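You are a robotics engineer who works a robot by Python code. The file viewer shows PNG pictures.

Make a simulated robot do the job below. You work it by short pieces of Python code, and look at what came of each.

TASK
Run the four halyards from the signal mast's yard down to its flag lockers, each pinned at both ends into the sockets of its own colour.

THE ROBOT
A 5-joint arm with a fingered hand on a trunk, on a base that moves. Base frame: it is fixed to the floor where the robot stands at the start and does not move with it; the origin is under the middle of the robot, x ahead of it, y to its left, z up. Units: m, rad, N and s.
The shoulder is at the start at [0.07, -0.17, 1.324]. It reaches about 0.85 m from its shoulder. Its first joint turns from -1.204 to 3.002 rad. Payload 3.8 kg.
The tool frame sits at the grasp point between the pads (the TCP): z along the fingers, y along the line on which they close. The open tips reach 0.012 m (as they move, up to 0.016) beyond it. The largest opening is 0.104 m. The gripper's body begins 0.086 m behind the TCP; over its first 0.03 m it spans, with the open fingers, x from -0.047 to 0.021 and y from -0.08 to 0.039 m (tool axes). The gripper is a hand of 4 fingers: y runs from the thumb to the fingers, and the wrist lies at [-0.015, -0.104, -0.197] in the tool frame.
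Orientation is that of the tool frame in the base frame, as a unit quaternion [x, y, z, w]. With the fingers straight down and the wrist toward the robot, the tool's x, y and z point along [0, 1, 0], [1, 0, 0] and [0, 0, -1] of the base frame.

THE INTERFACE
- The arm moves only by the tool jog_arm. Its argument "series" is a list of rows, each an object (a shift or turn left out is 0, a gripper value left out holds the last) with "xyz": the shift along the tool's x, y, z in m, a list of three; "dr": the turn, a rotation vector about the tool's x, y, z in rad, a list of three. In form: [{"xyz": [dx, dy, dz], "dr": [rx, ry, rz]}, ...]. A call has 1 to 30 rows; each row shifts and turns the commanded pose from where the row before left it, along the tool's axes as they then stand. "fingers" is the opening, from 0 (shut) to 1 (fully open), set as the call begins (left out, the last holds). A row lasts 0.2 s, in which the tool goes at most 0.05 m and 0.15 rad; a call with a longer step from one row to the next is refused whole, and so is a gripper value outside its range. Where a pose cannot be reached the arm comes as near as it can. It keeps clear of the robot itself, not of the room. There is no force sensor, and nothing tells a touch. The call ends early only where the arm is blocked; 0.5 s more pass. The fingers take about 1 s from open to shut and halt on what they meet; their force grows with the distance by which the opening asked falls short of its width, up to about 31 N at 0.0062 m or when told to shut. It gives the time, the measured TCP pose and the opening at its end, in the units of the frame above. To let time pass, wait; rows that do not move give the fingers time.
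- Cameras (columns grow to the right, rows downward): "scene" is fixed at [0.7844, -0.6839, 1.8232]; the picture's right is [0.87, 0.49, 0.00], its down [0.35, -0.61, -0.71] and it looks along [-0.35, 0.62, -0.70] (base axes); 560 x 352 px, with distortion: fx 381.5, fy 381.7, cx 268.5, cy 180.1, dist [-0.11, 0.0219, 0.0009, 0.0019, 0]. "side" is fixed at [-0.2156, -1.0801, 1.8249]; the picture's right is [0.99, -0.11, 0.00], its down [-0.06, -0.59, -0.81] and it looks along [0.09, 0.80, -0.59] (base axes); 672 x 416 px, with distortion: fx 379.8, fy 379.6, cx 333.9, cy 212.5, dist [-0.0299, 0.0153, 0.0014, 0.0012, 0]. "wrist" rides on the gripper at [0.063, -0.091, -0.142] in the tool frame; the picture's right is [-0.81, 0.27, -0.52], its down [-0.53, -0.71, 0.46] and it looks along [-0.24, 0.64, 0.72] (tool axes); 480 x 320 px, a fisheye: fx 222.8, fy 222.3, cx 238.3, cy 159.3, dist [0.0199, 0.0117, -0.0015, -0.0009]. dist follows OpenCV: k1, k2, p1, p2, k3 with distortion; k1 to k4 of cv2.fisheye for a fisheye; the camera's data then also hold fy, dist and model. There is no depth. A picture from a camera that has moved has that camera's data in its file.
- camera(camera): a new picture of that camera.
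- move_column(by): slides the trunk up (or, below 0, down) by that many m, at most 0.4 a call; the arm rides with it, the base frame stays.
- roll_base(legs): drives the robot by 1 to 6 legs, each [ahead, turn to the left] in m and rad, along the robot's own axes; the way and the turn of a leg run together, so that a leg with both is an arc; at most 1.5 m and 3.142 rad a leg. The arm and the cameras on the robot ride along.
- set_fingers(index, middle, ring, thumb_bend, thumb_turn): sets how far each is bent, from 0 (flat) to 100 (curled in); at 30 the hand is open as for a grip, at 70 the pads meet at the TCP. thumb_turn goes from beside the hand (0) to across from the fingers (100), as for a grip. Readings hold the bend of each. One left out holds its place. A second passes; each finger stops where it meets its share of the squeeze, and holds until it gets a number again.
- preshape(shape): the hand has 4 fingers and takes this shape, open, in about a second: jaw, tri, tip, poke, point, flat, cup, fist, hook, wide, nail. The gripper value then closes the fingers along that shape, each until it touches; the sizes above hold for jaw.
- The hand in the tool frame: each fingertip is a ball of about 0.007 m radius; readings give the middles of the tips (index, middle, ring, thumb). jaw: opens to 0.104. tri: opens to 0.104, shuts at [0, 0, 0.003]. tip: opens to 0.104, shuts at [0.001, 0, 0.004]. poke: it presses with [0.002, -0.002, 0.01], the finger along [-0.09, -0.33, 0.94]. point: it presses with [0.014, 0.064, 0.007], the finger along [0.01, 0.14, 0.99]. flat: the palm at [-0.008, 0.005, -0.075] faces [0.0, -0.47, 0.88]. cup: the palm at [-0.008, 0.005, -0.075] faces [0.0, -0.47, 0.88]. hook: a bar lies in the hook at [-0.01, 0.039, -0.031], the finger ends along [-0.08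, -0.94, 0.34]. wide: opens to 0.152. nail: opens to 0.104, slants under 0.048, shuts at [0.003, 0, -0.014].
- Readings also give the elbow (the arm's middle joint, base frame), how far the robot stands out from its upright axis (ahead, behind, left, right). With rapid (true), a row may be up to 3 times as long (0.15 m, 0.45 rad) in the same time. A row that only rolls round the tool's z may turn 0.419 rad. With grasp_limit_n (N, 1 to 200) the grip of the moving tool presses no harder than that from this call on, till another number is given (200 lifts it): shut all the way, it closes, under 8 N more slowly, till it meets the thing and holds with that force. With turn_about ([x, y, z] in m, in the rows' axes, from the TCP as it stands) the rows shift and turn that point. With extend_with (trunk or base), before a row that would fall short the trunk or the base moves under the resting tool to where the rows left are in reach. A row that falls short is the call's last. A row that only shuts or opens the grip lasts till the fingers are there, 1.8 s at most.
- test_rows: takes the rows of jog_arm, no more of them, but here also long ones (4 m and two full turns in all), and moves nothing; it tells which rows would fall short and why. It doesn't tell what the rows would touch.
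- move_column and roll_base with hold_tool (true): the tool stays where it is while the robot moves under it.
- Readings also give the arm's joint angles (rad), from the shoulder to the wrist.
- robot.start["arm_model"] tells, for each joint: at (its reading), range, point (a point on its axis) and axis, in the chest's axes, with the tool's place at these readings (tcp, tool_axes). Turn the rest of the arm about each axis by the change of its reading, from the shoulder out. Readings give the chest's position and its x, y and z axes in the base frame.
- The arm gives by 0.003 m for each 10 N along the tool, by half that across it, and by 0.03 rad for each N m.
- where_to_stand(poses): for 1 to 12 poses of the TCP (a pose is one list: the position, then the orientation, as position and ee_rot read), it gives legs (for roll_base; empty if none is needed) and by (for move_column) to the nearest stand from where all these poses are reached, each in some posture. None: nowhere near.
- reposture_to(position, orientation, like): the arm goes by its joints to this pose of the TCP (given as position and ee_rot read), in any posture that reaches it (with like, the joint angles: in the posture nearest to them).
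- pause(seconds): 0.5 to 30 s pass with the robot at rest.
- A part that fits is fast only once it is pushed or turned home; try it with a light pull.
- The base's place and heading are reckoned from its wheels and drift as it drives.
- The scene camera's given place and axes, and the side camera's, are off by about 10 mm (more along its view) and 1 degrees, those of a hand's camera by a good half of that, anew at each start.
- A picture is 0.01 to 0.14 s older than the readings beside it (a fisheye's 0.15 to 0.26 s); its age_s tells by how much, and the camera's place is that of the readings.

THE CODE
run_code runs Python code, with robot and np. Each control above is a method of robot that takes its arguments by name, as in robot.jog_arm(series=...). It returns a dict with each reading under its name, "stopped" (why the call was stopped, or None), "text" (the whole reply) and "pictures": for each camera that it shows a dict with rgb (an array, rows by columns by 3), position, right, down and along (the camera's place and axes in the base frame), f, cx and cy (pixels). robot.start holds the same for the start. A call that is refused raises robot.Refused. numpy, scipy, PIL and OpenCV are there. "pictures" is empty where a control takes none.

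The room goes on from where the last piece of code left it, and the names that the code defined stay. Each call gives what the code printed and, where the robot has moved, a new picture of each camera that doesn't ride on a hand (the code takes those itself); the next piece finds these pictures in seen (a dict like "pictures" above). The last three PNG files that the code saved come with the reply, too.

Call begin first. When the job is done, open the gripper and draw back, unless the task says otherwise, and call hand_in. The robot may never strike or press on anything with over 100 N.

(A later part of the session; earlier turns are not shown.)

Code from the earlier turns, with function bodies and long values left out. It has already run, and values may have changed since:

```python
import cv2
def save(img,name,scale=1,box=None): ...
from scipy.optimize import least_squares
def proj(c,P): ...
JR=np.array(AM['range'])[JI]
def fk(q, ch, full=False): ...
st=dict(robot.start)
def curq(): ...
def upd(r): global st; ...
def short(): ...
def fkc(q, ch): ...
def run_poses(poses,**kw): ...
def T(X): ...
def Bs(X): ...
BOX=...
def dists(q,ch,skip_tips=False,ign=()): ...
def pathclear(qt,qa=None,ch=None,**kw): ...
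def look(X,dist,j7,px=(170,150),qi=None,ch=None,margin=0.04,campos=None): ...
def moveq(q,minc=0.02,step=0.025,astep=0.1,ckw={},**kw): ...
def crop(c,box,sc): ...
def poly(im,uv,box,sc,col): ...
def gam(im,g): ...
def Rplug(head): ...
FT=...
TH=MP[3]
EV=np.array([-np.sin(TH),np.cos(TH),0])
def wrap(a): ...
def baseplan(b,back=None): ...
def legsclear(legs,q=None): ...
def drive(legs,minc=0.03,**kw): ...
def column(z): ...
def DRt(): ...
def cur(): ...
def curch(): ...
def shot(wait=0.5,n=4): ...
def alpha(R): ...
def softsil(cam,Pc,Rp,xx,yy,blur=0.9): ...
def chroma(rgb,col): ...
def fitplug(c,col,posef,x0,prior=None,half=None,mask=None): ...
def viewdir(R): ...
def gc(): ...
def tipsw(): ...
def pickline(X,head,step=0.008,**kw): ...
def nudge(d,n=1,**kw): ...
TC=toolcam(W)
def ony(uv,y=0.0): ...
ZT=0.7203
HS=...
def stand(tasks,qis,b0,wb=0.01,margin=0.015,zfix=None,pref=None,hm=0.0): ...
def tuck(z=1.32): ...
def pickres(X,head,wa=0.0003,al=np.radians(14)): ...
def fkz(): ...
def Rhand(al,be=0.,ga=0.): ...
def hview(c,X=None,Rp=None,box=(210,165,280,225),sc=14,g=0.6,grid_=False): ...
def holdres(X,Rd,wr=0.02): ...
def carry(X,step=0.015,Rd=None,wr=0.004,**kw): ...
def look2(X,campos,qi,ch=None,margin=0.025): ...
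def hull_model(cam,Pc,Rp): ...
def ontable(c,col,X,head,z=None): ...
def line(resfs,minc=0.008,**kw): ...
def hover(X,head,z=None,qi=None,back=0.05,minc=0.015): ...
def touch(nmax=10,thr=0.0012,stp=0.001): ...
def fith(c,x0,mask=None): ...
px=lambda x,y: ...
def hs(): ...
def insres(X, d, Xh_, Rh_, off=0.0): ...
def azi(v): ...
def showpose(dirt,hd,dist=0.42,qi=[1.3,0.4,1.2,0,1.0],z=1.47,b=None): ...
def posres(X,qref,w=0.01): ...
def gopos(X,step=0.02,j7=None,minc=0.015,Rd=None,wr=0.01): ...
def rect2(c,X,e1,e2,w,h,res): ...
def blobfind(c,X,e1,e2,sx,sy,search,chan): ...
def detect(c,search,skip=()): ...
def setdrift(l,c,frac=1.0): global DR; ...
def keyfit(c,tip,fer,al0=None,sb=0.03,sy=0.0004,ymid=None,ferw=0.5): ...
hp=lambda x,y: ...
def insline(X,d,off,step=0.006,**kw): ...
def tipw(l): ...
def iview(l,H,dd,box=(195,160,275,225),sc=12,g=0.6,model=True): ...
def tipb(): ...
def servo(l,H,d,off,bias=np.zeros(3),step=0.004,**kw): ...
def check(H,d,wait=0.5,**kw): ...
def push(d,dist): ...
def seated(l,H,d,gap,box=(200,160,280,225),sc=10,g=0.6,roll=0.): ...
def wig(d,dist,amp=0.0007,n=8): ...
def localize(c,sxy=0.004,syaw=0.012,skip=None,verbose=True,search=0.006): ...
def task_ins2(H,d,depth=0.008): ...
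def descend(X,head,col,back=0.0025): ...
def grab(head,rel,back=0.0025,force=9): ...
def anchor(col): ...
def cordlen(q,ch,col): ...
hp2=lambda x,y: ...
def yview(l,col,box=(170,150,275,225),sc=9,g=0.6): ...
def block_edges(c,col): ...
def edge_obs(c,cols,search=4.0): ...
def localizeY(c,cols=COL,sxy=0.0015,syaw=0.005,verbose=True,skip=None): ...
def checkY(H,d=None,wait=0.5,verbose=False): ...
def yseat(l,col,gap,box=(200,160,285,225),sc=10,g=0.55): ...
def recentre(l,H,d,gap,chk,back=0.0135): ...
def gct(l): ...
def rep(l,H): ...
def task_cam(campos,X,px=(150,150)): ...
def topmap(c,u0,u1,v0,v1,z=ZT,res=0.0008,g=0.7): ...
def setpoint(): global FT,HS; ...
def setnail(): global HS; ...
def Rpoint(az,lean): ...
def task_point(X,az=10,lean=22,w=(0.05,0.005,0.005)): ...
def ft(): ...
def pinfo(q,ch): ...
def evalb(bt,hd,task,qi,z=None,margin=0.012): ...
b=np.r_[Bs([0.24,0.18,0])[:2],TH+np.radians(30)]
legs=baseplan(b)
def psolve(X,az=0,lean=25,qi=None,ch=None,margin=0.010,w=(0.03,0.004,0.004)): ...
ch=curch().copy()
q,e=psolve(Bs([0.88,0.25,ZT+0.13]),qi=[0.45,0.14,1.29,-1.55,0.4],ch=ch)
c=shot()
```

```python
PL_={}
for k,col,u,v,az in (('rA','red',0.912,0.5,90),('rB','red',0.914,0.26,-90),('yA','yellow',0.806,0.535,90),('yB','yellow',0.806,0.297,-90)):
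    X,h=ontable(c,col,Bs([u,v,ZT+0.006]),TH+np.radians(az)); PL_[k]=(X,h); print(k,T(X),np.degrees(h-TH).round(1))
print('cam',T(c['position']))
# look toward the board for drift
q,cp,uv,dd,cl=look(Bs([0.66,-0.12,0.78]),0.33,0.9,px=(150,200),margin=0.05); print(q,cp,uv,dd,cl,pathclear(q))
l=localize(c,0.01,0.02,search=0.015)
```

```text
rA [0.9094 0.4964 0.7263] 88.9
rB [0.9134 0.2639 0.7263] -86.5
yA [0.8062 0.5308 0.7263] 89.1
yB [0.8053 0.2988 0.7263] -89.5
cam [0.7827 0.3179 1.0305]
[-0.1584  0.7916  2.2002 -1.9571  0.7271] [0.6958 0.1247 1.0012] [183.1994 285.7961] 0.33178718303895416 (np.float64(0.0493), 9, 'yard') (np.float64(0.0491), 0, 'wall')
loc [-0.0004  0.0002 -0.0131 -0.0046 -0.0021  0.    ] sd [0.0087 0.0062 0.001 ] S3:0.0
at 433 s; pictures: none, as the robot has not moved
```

```python
BOX['wall']=(np.array([0.939,-2,0]),np.array([1.5,2,3.]))
BOX['ship']=(np.array([0.788,-0.03,0.72]),np.array([0.844,0.24,0.756]))
BOX['shipS']=(np.array([0.798,0.045,0.72]),np.array([0.836,0.165,0.786]))
BOX['shipM']=(np.array([0.805,0.075,0.72]),np.array([0.83,0.115,0.802]))
def pline(X,step=0.01,az=0,lean=25,minc=0.004,**kw):
    a=ft(); n=max(1,int(np.ceil(np.linalg.norm(X-a)/step))); q=curq(); ch=curch(); poses=[]
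    for s_ in np.linspace(0,1,n+1)[1:]:
        qn,e=psolve(a+(X-a)*s_,az,lean,qi=q)
        if e>0.001: raise Exception(f'cannot reach {e} {qn}')
        sd,ks=dists(qn,ch); m=sd[3:]
        if m.min()<minc: raise Exception(f'clearance {m.min()} {np.unravel_index(m.argmin(),m.shape)} {ks}')
        m_=int(np.ceil(max(np.abs(qn-q).max()/0.08,0.01)))
        for t in np.linspace(0,1,m_+1)[1:]: poses.append(fkc(q+(qn-q)*t,ch))
        q=qn
    return run_poses(poses,**kw)
def pv(c,X=None,h=None,half=45,sc=8):
    uv=proj(TC,FT)[0]; box=(uv[0]-half-10,uv[1]-half+5,uv[0]+half-10,uv[1]+half+5); im=gam(crop(c,box,sc),0.55)
    if X is not None:
        for hh in hull_model(c,X,Rplug(h)): poly(im,hh,box,sc,(255,0,255))
    r=0.007/np.linalg.norm(FT-TC['position'])*223; u2=proj(TC,np.array(c['st']['fingertips'][0]))[0]
    cv2.circle(im,(int((u2[0]-box[0])*sc),int((u2[1]-box[1])*sc)),int(r*sc),(0,255,255),1)
    return im[:2*half*sc-2,:2*half*sc-2]
print(st['fingertips'][0],st['bend']); setpoint()
X,h=PL_['rB']
pline(X+Bs([0,-0.015,0.045]),0.02)
c1=shot(); X1,h1=ontable(c1,'red',X,h); print(T(X1),np.degrees(h1-TH),T(ft()),st['fingertips'][0]); pinfo(curq(),curch())
save(pv(c1,X1,h1),'a.png',1); save(gam(c1['rgb'],0.6),'b.png',3)
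```

```text
[0.0087, 0.0811, -0.0088] [14.0, 100.0, 100.0, 100.0, 90.0]
[0.9121 0.2634 0.7263] -85.79570806596962 [0.9149 0.2475 0.7725] [0.0104, 0.0858, -0.0141]
   q [ 0.46  0.19  1.35 -1.66  0.48] z 1.269 az -3.4 lean 24.6 xtilt -4.4 clr 0.0212 2 wall wall [0.0183 0.0182 0.0212]
at 435 s; pictures: scene, side, a.png, b.png
```

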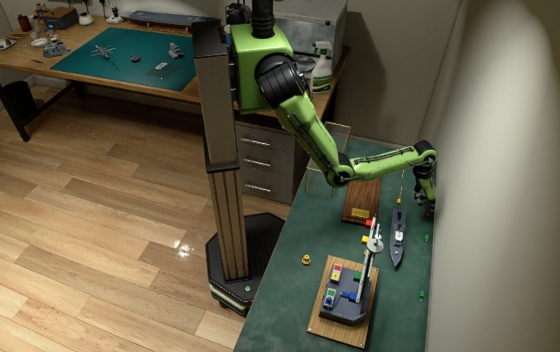

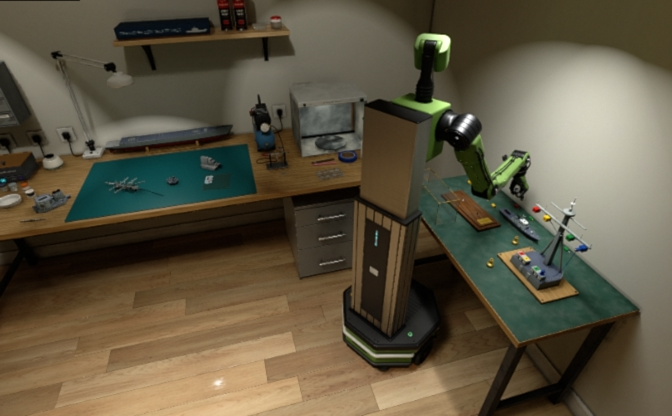

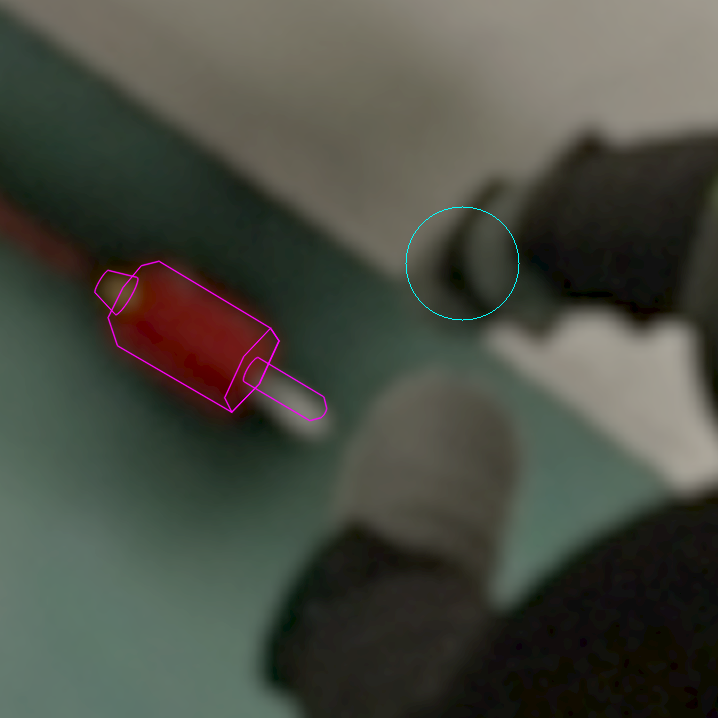

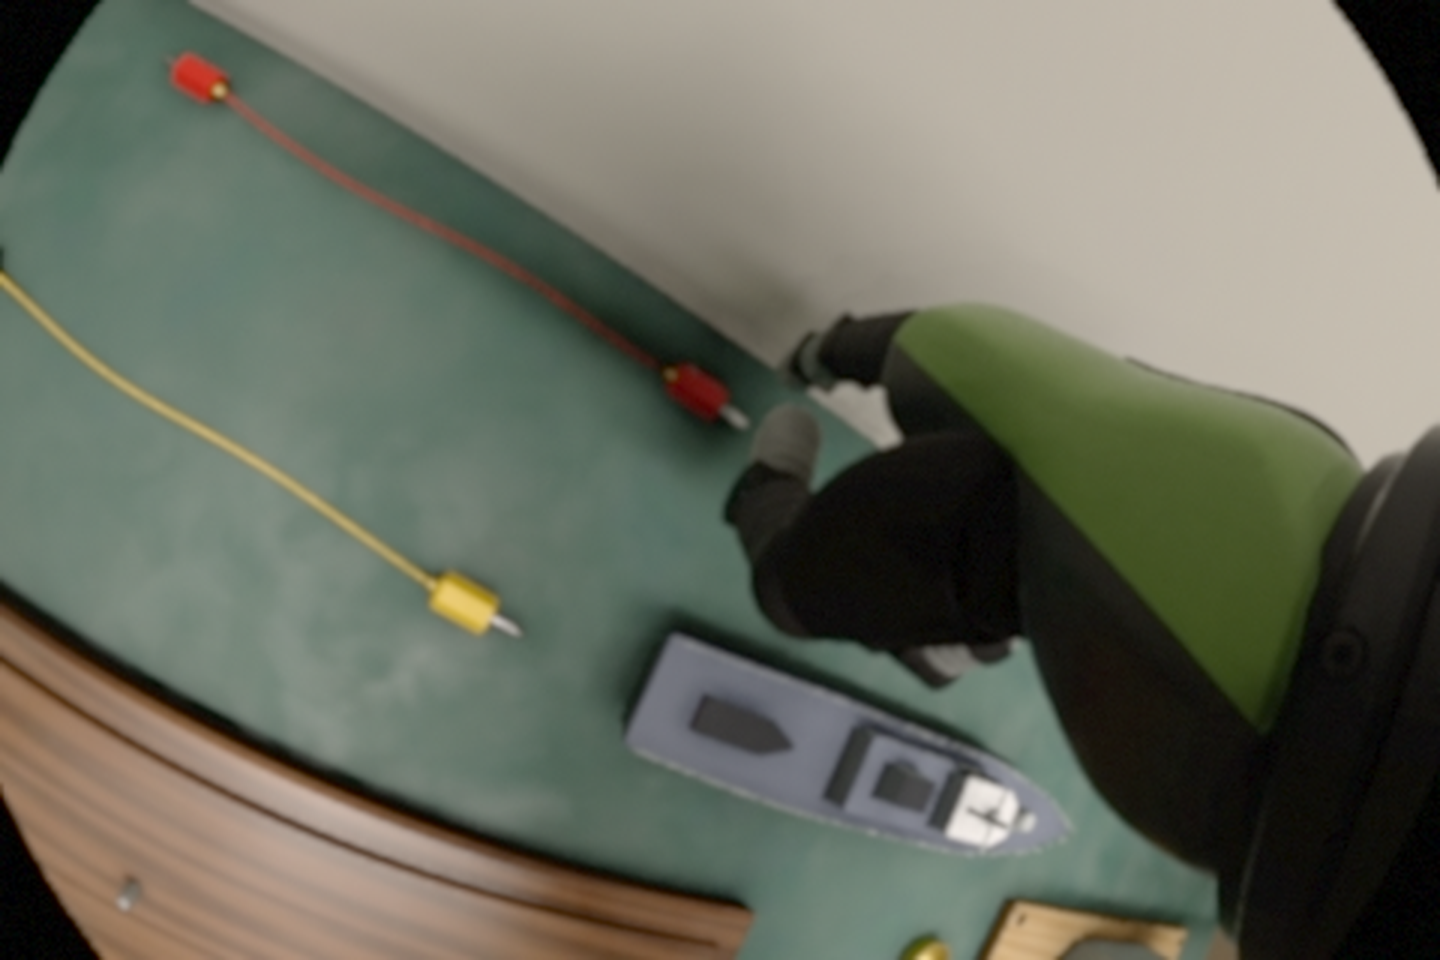

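```python
for i in range(8):
    upd(robot.pause(seconds=0.5)); print(st['clock'],st['bend'],st['fingertips'][0],st['fingertips'][3])
```

```text
436.0 [9.0, 100.0, 100.0, 100.0, 90.0] [0.0109, 0.0868, -0.014] [0.0136, 0.0353, -0.032]
436.5 [9.0, 100.0, 100.0, 100.0, 90.0] [0.01, 0.086, -0.0134] [0.0136, 0.0353, -0.032]
437.0 [9.0, 100.0, 100.0, 100.0, 90.0] [0.0083, 0.0857, -0.0121] [0.0136, 0.0353, -0.032]
437.5 [10.0, 100.0, 100.0, 100.0, 90.0] [0.0094, 0.0827, -0.0105] [0.0136, 0.0353, -0.032]
438.0 [12.0, 100.0, 100.0, 100.0, 90.0] [0.0098, 0.0808, -0.0098] [0.0136, 0.0353, -0.032]
438.6 [14.0, 100.0, 100.0, 100.0, 90.0] [0.0095, 0.0794, -0.0085] [0.0136, 0.0353, -0.032]
439.1 [12.0, 100.0, 100.0, 100.0, 90.0] [0.0087, 0.082, -0.0099] [0.0136, 0.0353, -0.032]
439.6 [13.0, 100.0, 100.0, 100.0, 90.0] [0.0099, 0.0811, -0.0099] [0.0136, 0.0353, -0.032]
at 440 s; pictures: scene, side
```

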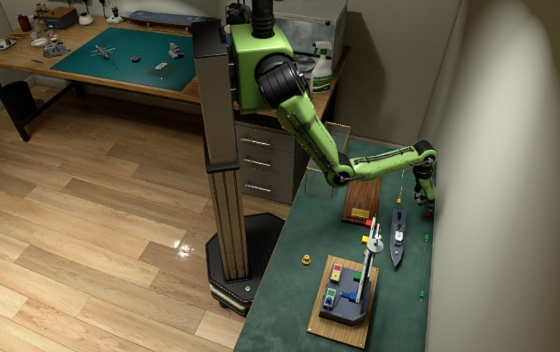

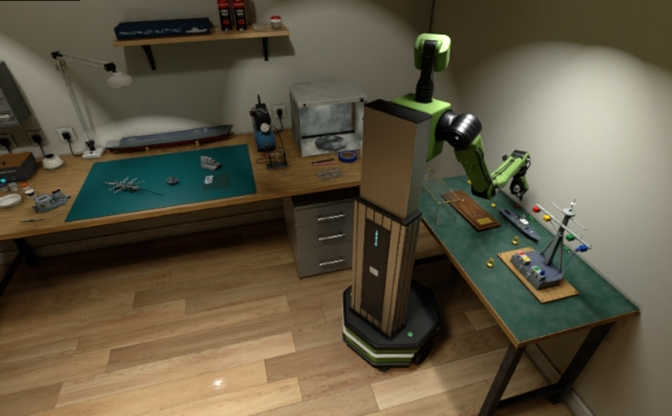

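```python
pline(ft()+Bs([-0.01,0,0.02]),0.02)
def samp(n=4):
    for i in range(n):
        upd(robot.pause(seconds=0.5)); print('  ',st['bend'],st['fingertips'][0],st['fingertips'][3])
upd(robot.set_fingers(index=20)); print('20'); samp()
upd(robot.preshape(shape='point')); print('point'); samp()
```

```text
20
   [25.0, 100.0, 100.0, 100.0, 90.0] [0.0067, 0.0682, -0.0021] [0.0136, 0.0353, -0.032]
   [28.0, 100.0, 100.0, 100.0, 90.0] [0.0068, 0.0642, -0.0016] [0.0136, 0.0353, -0.032]
   [28.0, 100.0, 100.0, 100.0, 90.0] [0.0066, 0.0646, -0.0009] [0.0136, 0.0353, -0.032]
   [28.0, 100.0, 100.0, 100.0, 90.0] [0.0066, 0.0646, -0.0009] [0.0136, 0.0353, -0.032]
point
   [29.0, 100.0, 100.0, 99.0, 88.0] [0.0138, 0.0622, 0.0001] [0.016, 0.0309, -0.0265]
   [29.0, 100.0, 100.0, 99.0, 88.0] [0.0138, 0.0622, 0.0001] [0.016, 0.0309, -0.0265]
   [29.0, 100.0, 100.0, 99.0, 88.0] [0.0138, 0.0622, 0.0001] [0.016, 0.0309, -0.0265]
   [29.0, 100.0, 100.0, 99.0, 88.0] [0.0138, 0.0622, 0.0001] [0.016, 0.0309, -0.0265]
at 448 s; pictures: scene, side
```

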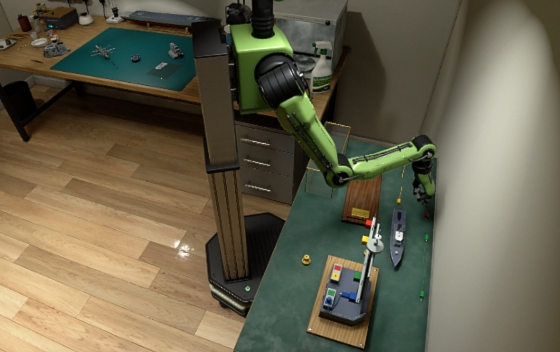

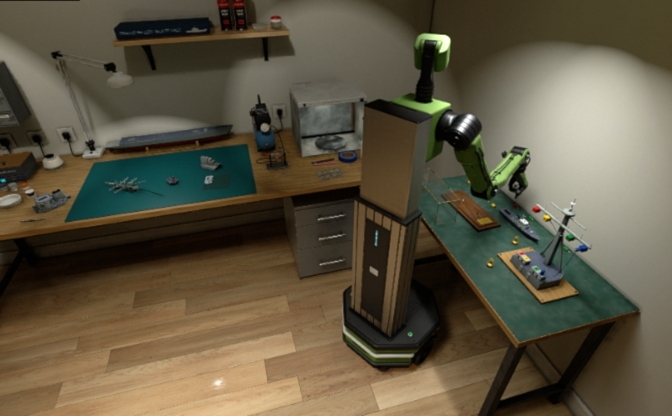

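```python
def setpoint():
    global HS,FT
    FT=np.array([0.0138,0.0622,0.0001])
    HS=np.array([np.r_[FT,0.007],[0.0135,0.061,-0.014,0.009],[0.012,0.058,-0.03,0.011],
      [0.016,0.031,-0.0265,0.008],[0.013,0.003,-0.023,0.011],[0.007,0.03,-0.06,0.017],[-0.012,0.022,-0.045,0.016],[-0.031,0.02,-0.048,0.016],
      [-0.033,0.015,-0.066,0.017],[-0.012,0,-0.09,0.036],[-0.012,-0.03,-0.12,0.038],[0.004,-0.025,-0.04,0.016],[0,-0.035,-0.07,0.02],
      [-0.015,-0.065,-0.145,0.045],[-0.015,-0.104,-0.197,0.055],[0.062,-0.083,-0.138,0.024],[0.06,-0.095,-0.16,0.024]])
setpoint(); LEAN=13
X,h=X1,np.radians(-88)+TH
pline(X+Bs([0,0,0.04]),0.01,lean=LEAN); pinfo(curq(),curch())
pline(X+Bs([0,0,0.018]),0.006,lean=LEAN); c2=shot(); print(T(ft()))
def ptouch(nmax=10,stp=0.001,thr=0.0009):
    def fz():
        p,R=fk(curq(),curch()); return (p+R@FT)[2]
    z0=ft()[2]; f0=np.array(st['fingertips'][0])
    for i in range(nmax):
        nudge([0,0,-stp]); df=np.array(st['fingertips'][0])-f0
        print(i,'tip h',round((ft()[2]-ZT)*1000,1),'fk',round((fz()-ZT)*1000,1),'df',(df*1000).round(1))
        if np.linalg.norm(df)>thr: break
ptouch(7)
c3=shot()
save(np.hstack([pv(c2,X,h),pv(c3,X,h)]),'a.png',1)
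```

```text
q [ 0.34  0.19  1.44 -1.41  0.5 ] z 1.269 az 0.7 lean 13.2 xtilt 0.9 clr 0.0138 2 wall wall [0.0206 0.0165 0.0138]
[0.9124 0.2642 0.7442]
0 tip h 24.2 fk 22.4 df [0. 0. 0.]
1 tip h 22.6 fk 21.8 df [0. 0. 0.]
2 tip h 22.4 fk 21.2 df [0. 0. 0.]
3 tip h 20.2 fk 19.6 df [0. 0. 0.]
4 tip h 19.6 fk 18.6 df [0. 0. 0.]
5 tip h 19.2 fk 17.5 df [0. 0. 0.]
6 tip h 17.1 fk 17.7 df [0. 0. 0.]
at 455 s; pictures: scene, side, a.png
```

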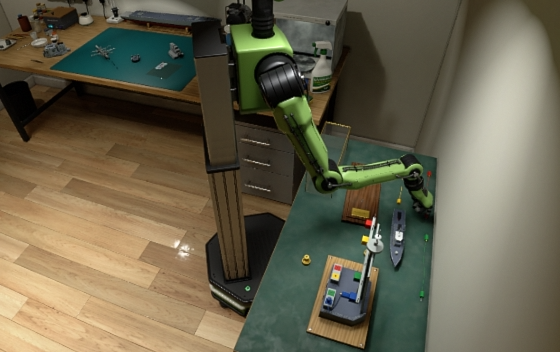

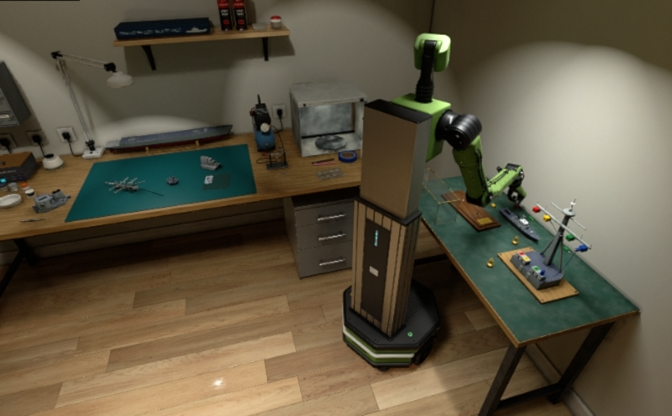

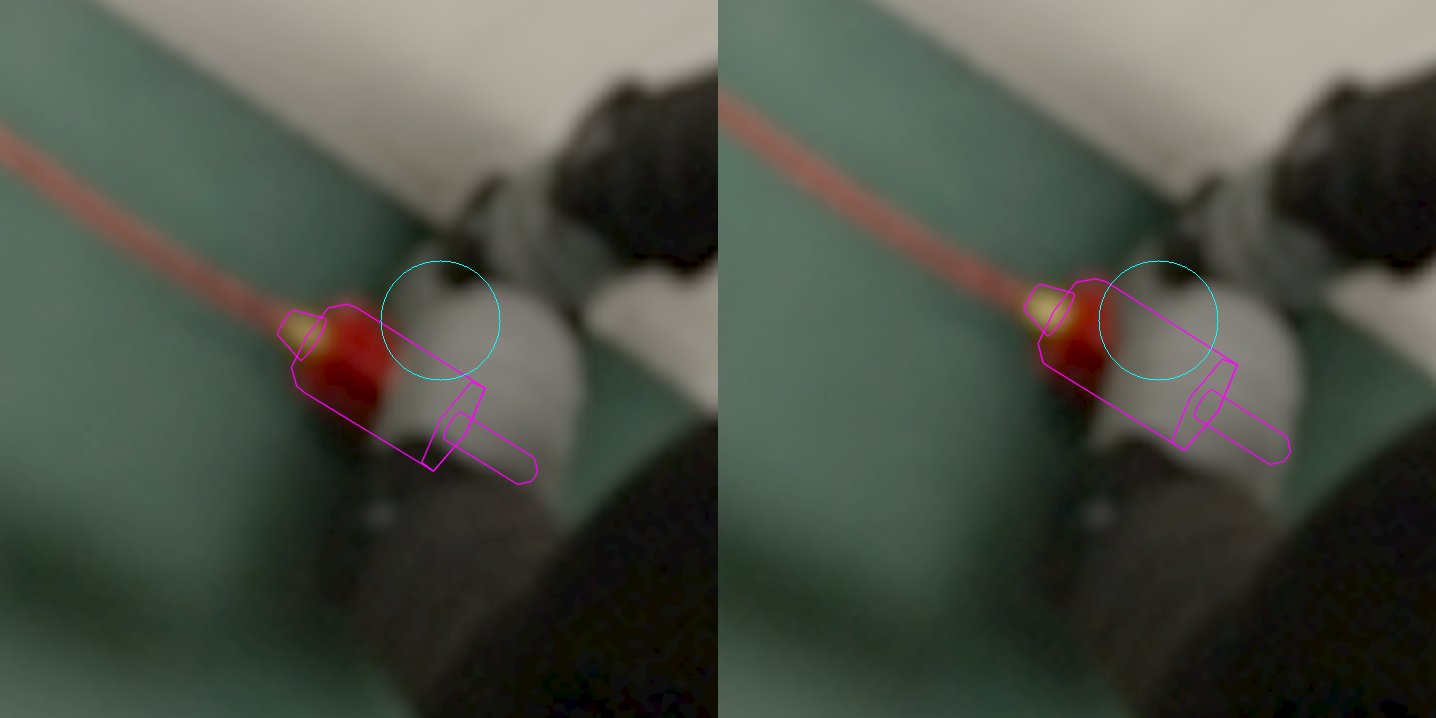

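```python
a=ft(); pline(a+Bs([0,0.015,0]),0.005,lean=LEAN); c4=shot(); print(T(ft()),st['fingertips'][0])
save(np.hstack([pv(c3,X,h),pv(c4,X+ft()-a,h)]),'a.png',1)
```

```text
[0.9136 0.2785 0.7372] [0.0138, 0.0622, 0.0001]
at 457 s; pictures: scene, side, a.png
```

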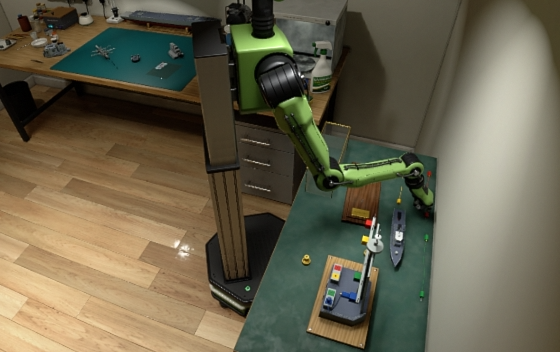

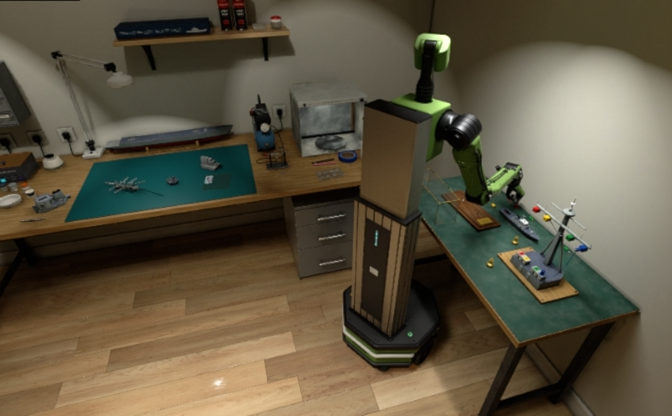

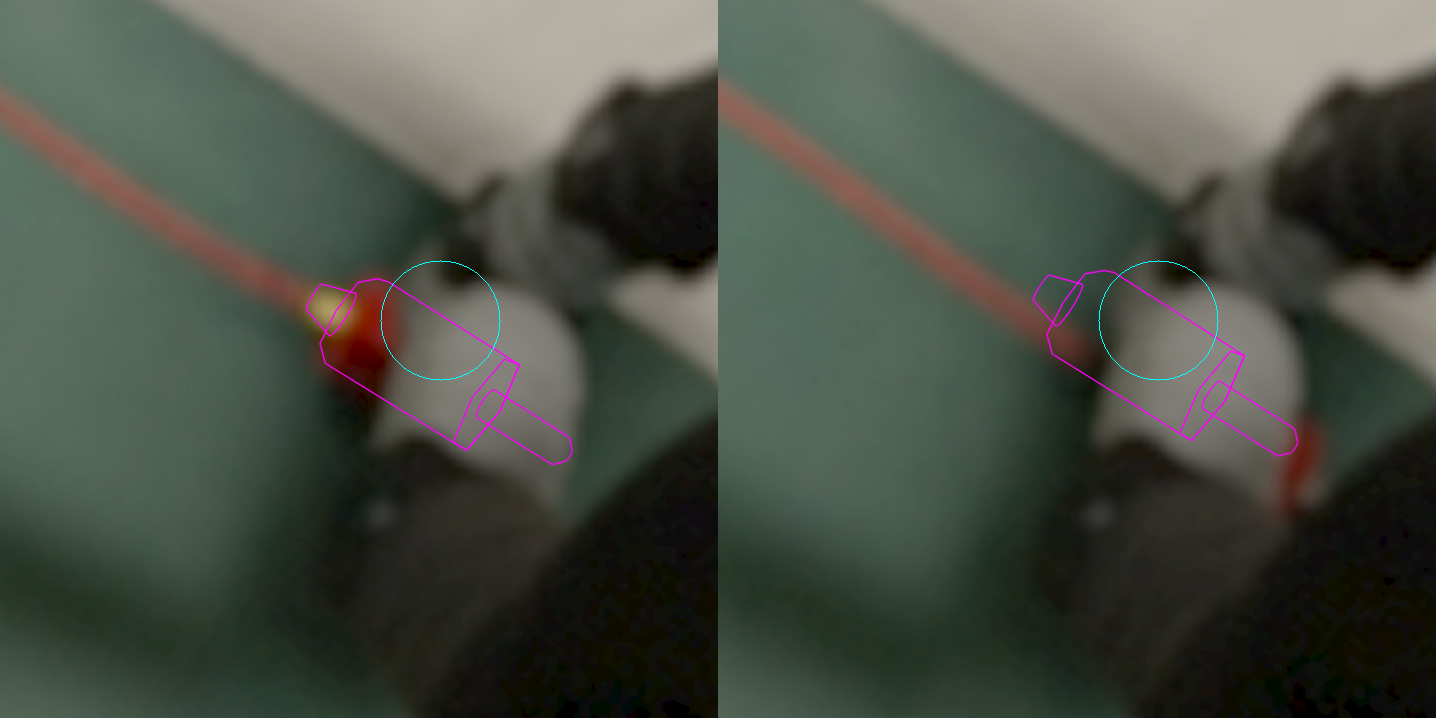

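```python
pline(ft()+Bs([0,0,0.02]),0.007,lean=LEAN); pline(X+Bs([0,-0.022,0.035]),0.012,lean=LEAN); c5=shot()
X2,h2=ontable(c5,'red',X,h); print(T(X),T(X2),np.degrees(h2-TH))
save(np.hstack([pv(c5,X,h),pv(c5,X2,h2)]),'a.png',1)
```

```text
[0.9121 0.2634 0.7263] [0.9123 0.2644 0.7263] -88.39044986958802
at 459 s; pictures: scene, side, a.png
```

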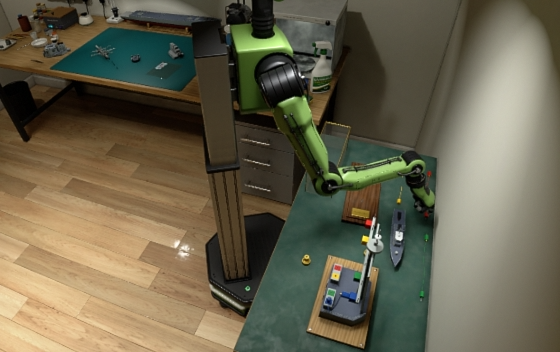

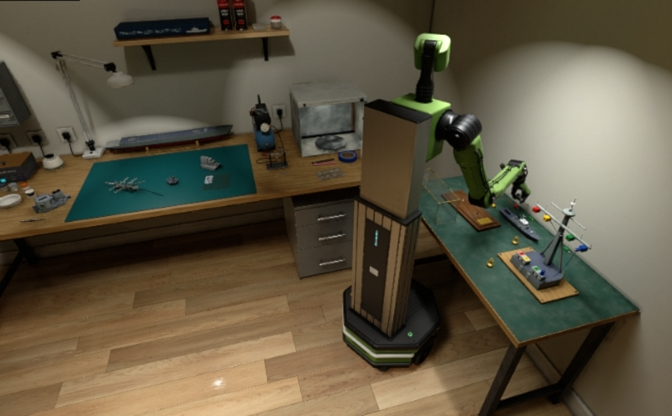

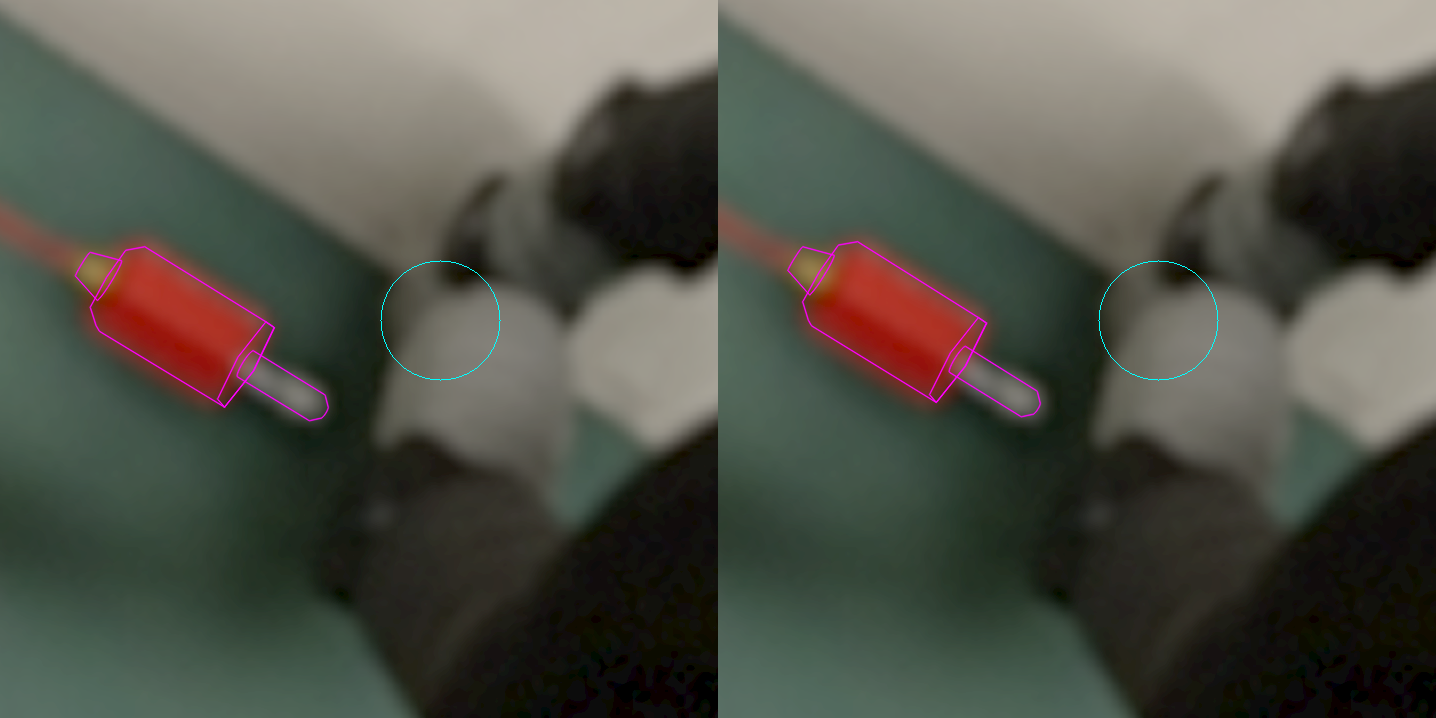

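```python
P=Bs([0.885,0.25,ZT+0.03]); pline(P,0.012,lean=LEAN); pline(Bs([0.885,0.25,ZT+0.011]),0.006,lean=LEAN)
def ptouch(nmax=10,stp=0.001,thr=0.0003,lag=0.002):
    def fz():
        p,R=fk(curq(),curch()); return (p+R@FT)[2]
    z0=ft()[2]; f0=np.array(st['fingertips'][0])
    for i in range(nmax):
        nudge([0,0,-stp]); df=np.array(st['fingertips'][0])-f0; d=ft()[2]-(z0-stp*(i+1))
        print(i,'tip h',round((ft()[2]-ZT)*1000,1),'fk',round((fz()-ZT)*1000,1),'lag',round(d*1000,1),'df',(df*1000).round(1))
        if np.linalg.norm(df)>thr or d>lag: break
ptouch(12)
```

```text
0 tip h 10.8 fk 10.5 lag 0.4 df [0. 0. 0.]
1 tip h 10.4 fk 9.5 lag 1.0 df [0. 0. 0.]
2 tip h 8.2 fk 7.9 lag -0.2 df [0. 0. 0.]
3 tip h 7.2 fk 6.9 lag -0.2 df [0. 0. 0.]
4 tip h 6.6 fk 6.5 lag 0.2 df [0. 0. 0.]
5 tip h 6.5 fk 5.8 lag 1.1 df [0. 0. 0.]
6 tip h 6.6 fk 6.3 lag 2.2 df [ 0.4 -0.1  0.4]
at 466 s; pictures: scene, side
```

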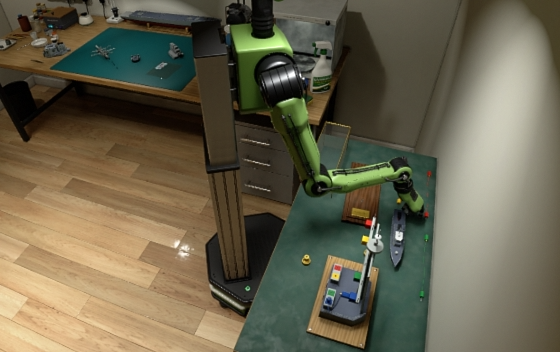

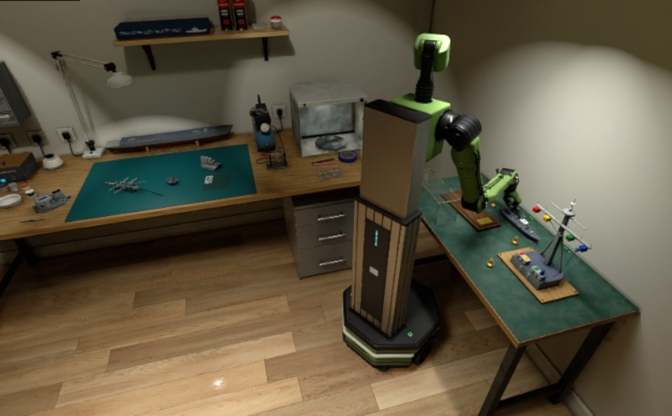

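```python
nudge([0,0,0.004],2); pline(Bs([0.885,0.25,ZT+0.03]),0.01,lean=LEAN)
X,h=X2,h2
pline(X+Bs([0,-0.002,0.024]),0.012,lean=LEAN); pline(X+Bs([0,-0.002,0.015]),0.005,lean=LEAN); print(T(ft()))
ptouch(8); c3=shot(); a=ft()
nudge(0.008*EV,3); c4=shot(); print(T(ft()),st['fingertips'][0])
save(np.hstack([pv(c3,X,h),pv(c4,X,h)]),'a.png',1)
```

```text
[0.9131 0.2622 0.7429]
0 tip h 21.2 fk 20.5 lag -0.4 df [0. 0. 0.]
1 tip h 20.5 fk 19.3 lag -0.1 df [0. 0. 0.]
2 tip h 20.5 fk 19.3 lag 0.9 df [0. 0. 0.]
3 tip h 19.0 fk 17.9 lag 0.4 df [0. 0. 0.]
4 tip h 17.7 fk 16.9 lag 0.1 df [0. 0. 0.]
5 tip h 17.3 fk 16.9 lag 0.7 df [0. 0. 0.]
6 tip h 16.5 fk 15.6 lag 0.8 df [-0.6 -1.7  0.4]
[0.9132 0.2662 0.7378] [0.0137, 0.0635, -0.0005]
at 475 s; pictures: scene, side, a.png
```

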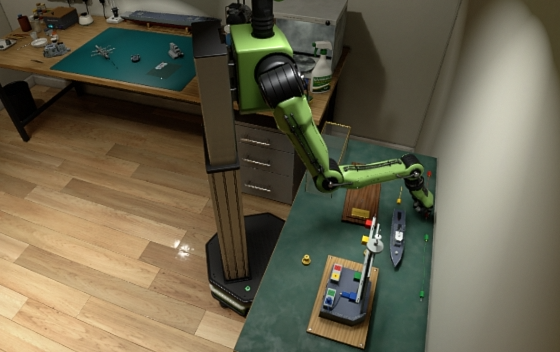

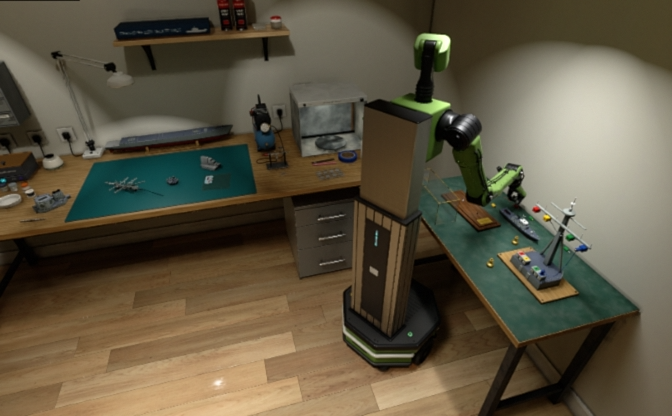

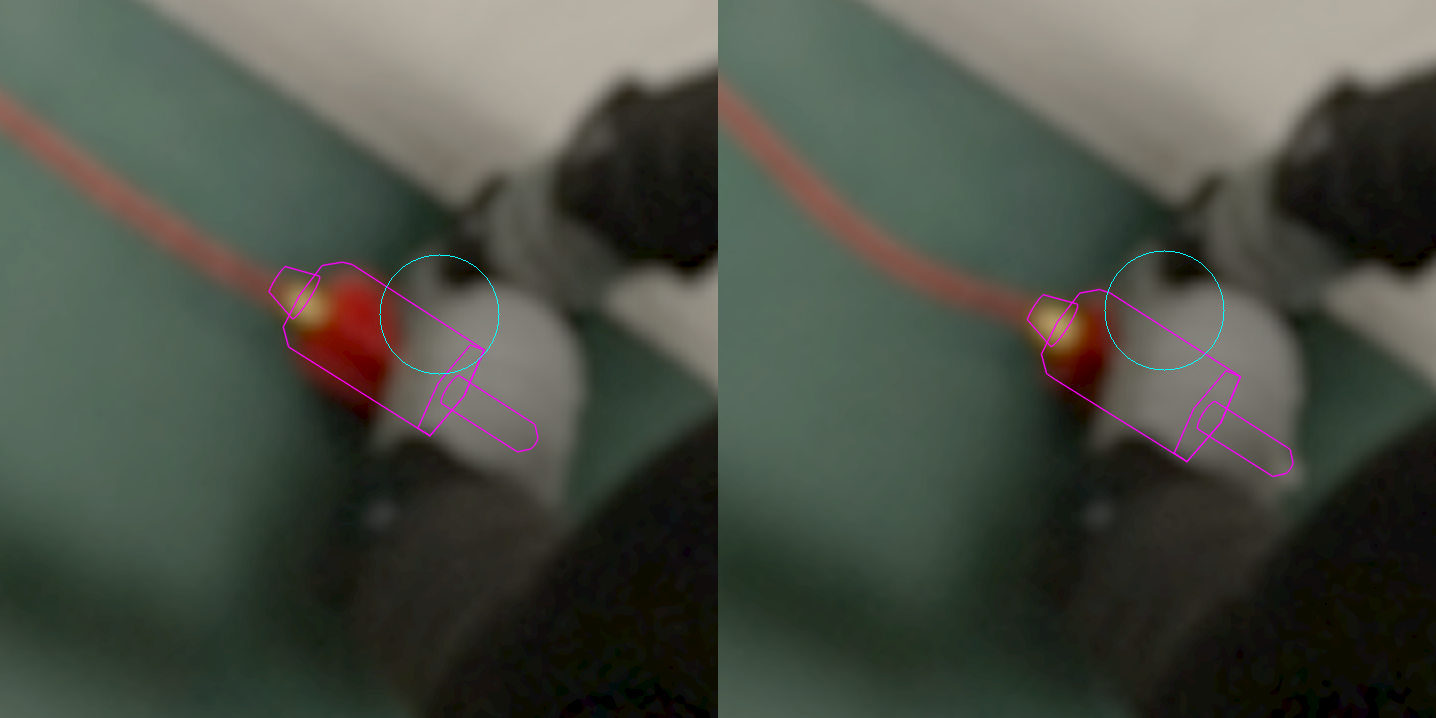

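```python
ims=[]
for i in range(2):
    nudge(0.010*EV,3); c4=shot(); print(T(ft()),st['fingertips'][0]); ims.append(pv(c4,X,h))
save(np.hstack(ims),'a.png',1)
```

```text
[0.9132 0.2665 0.7376] [0.0137, 0.0635, -0.0005]
[0.9131 0.2787 0.7355] [0.0138, 0.0628, 0.0002]
at 478 s; pictures: scene, side, a.png
```

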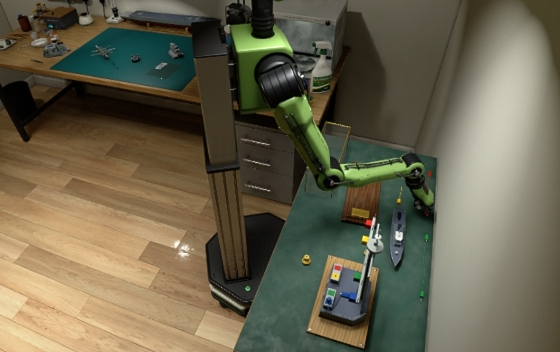

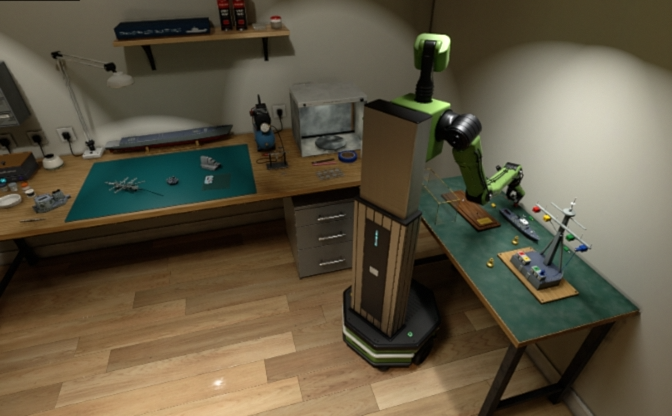

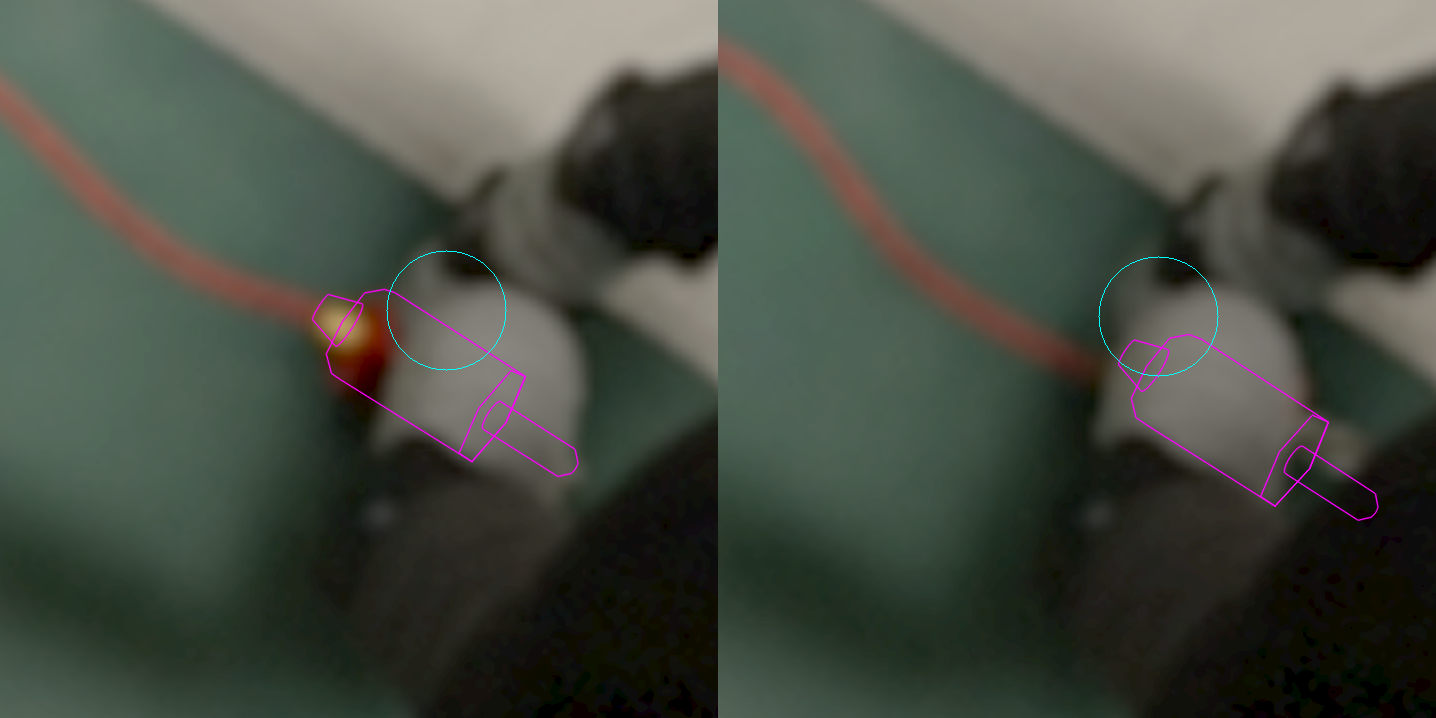

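```python
pline(ft()+Bs([0,0,0.022]),0.007,lean=LEAN); pline(X+Bs([0,-0.022,0.035]),0.012,lean=LEAN); c5=shot()
X2,h2=ontable(c5,'red',X,h); print(T(X),T(X2),np.degrees(h2-TH))
save(pv(c5,X2,h2),'a.png',1); save(topmap(c5,0.76,0.96,0.1,0.58,res=0.0004),'b.png',1)
```

```text
[0.9123 0.2644 0.7263] [0.9122 0.2649 0.7263] -83.63032522266572
at 481 s; pictures: scene, side, a.png, b.png
```

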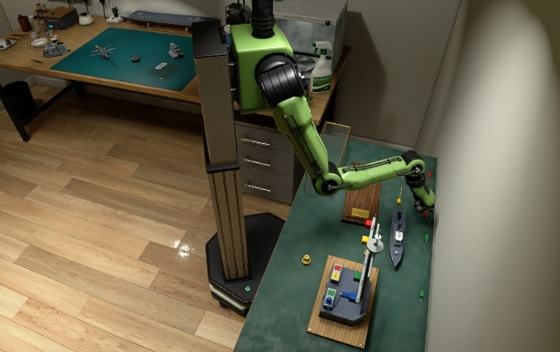

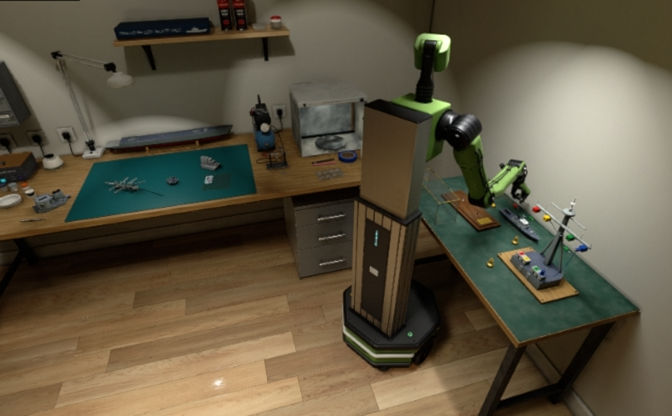

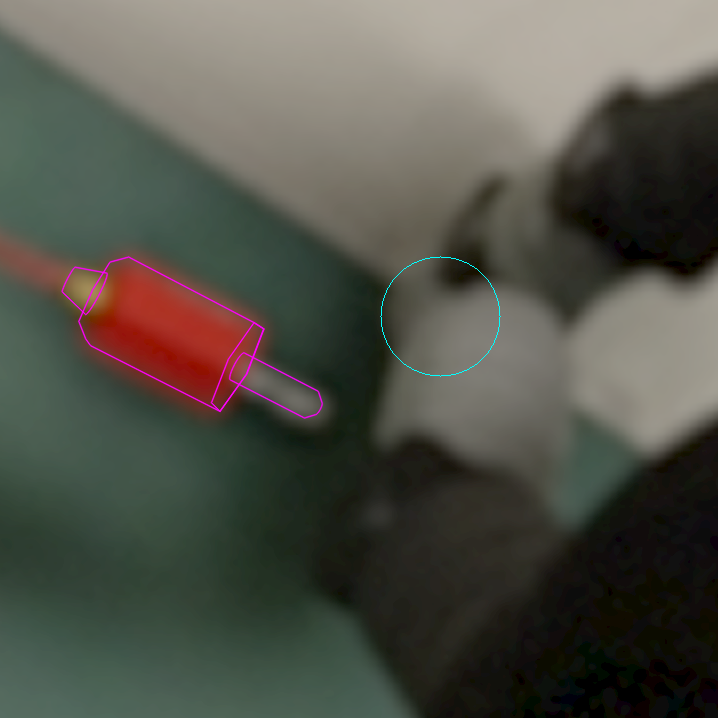

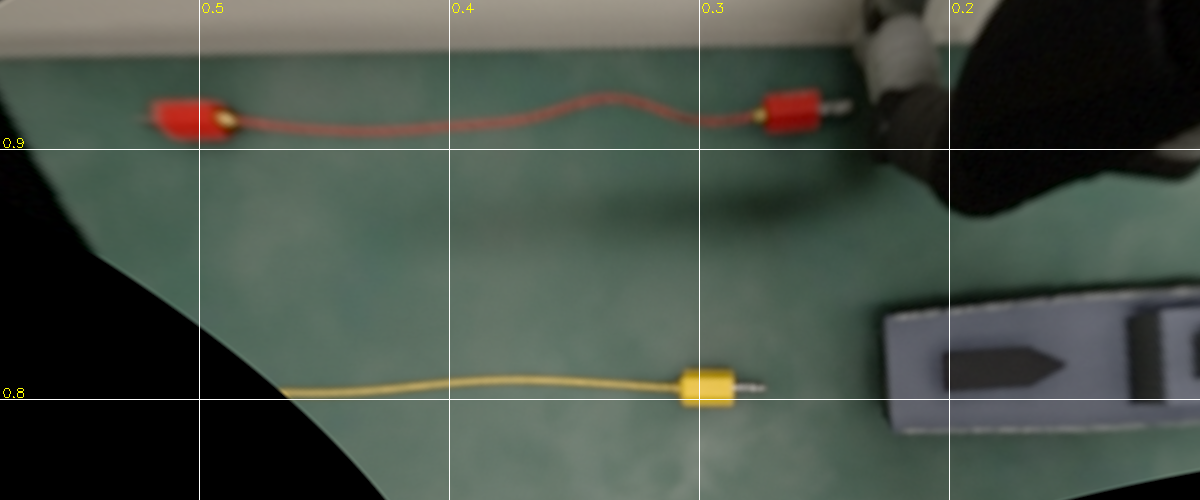

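```python
X,h=X2,h2; LEAN=8; ZP=ZT+0.0088
def P3(u,v,z=None): return Bs([u,v,ZP if z is None else z])
pline(P3(0.926,0.237,ZT+0.03),0.01,lean=LEAN); pinfo(curq(),curch())
pline(P3(0.926,0.237),0.006,lean=LEAN); print(T(ft()),st['fingertips'][0])
ims=[pv(shot(),X,h)]
pline(P3(0.918,0.272),0.005,lean=LEAN); print(T(ft())); c6=shot(); ims.append(pv(c6))
save(np.hstack(ims),'a.png',1); save(topmap(c6,0.76,0.96,0.1,0.58,res=0.0004),'b.png',1)
```

```text
q [ 0.28  0.24  1.42 -1.24  0.52] z 1.269 az 0.9 lean 7.7 xtilt 0.9 clr 0.0021 2 wall wall [0.006  0.0033 0.0021]
[0.9266 0.2373 0.7286] [0.0138, 0.0628, 0.0002]
[0.9172 0.2729 0.7287]
at 487 s; pictures: scene, side, a.png, b.png
```

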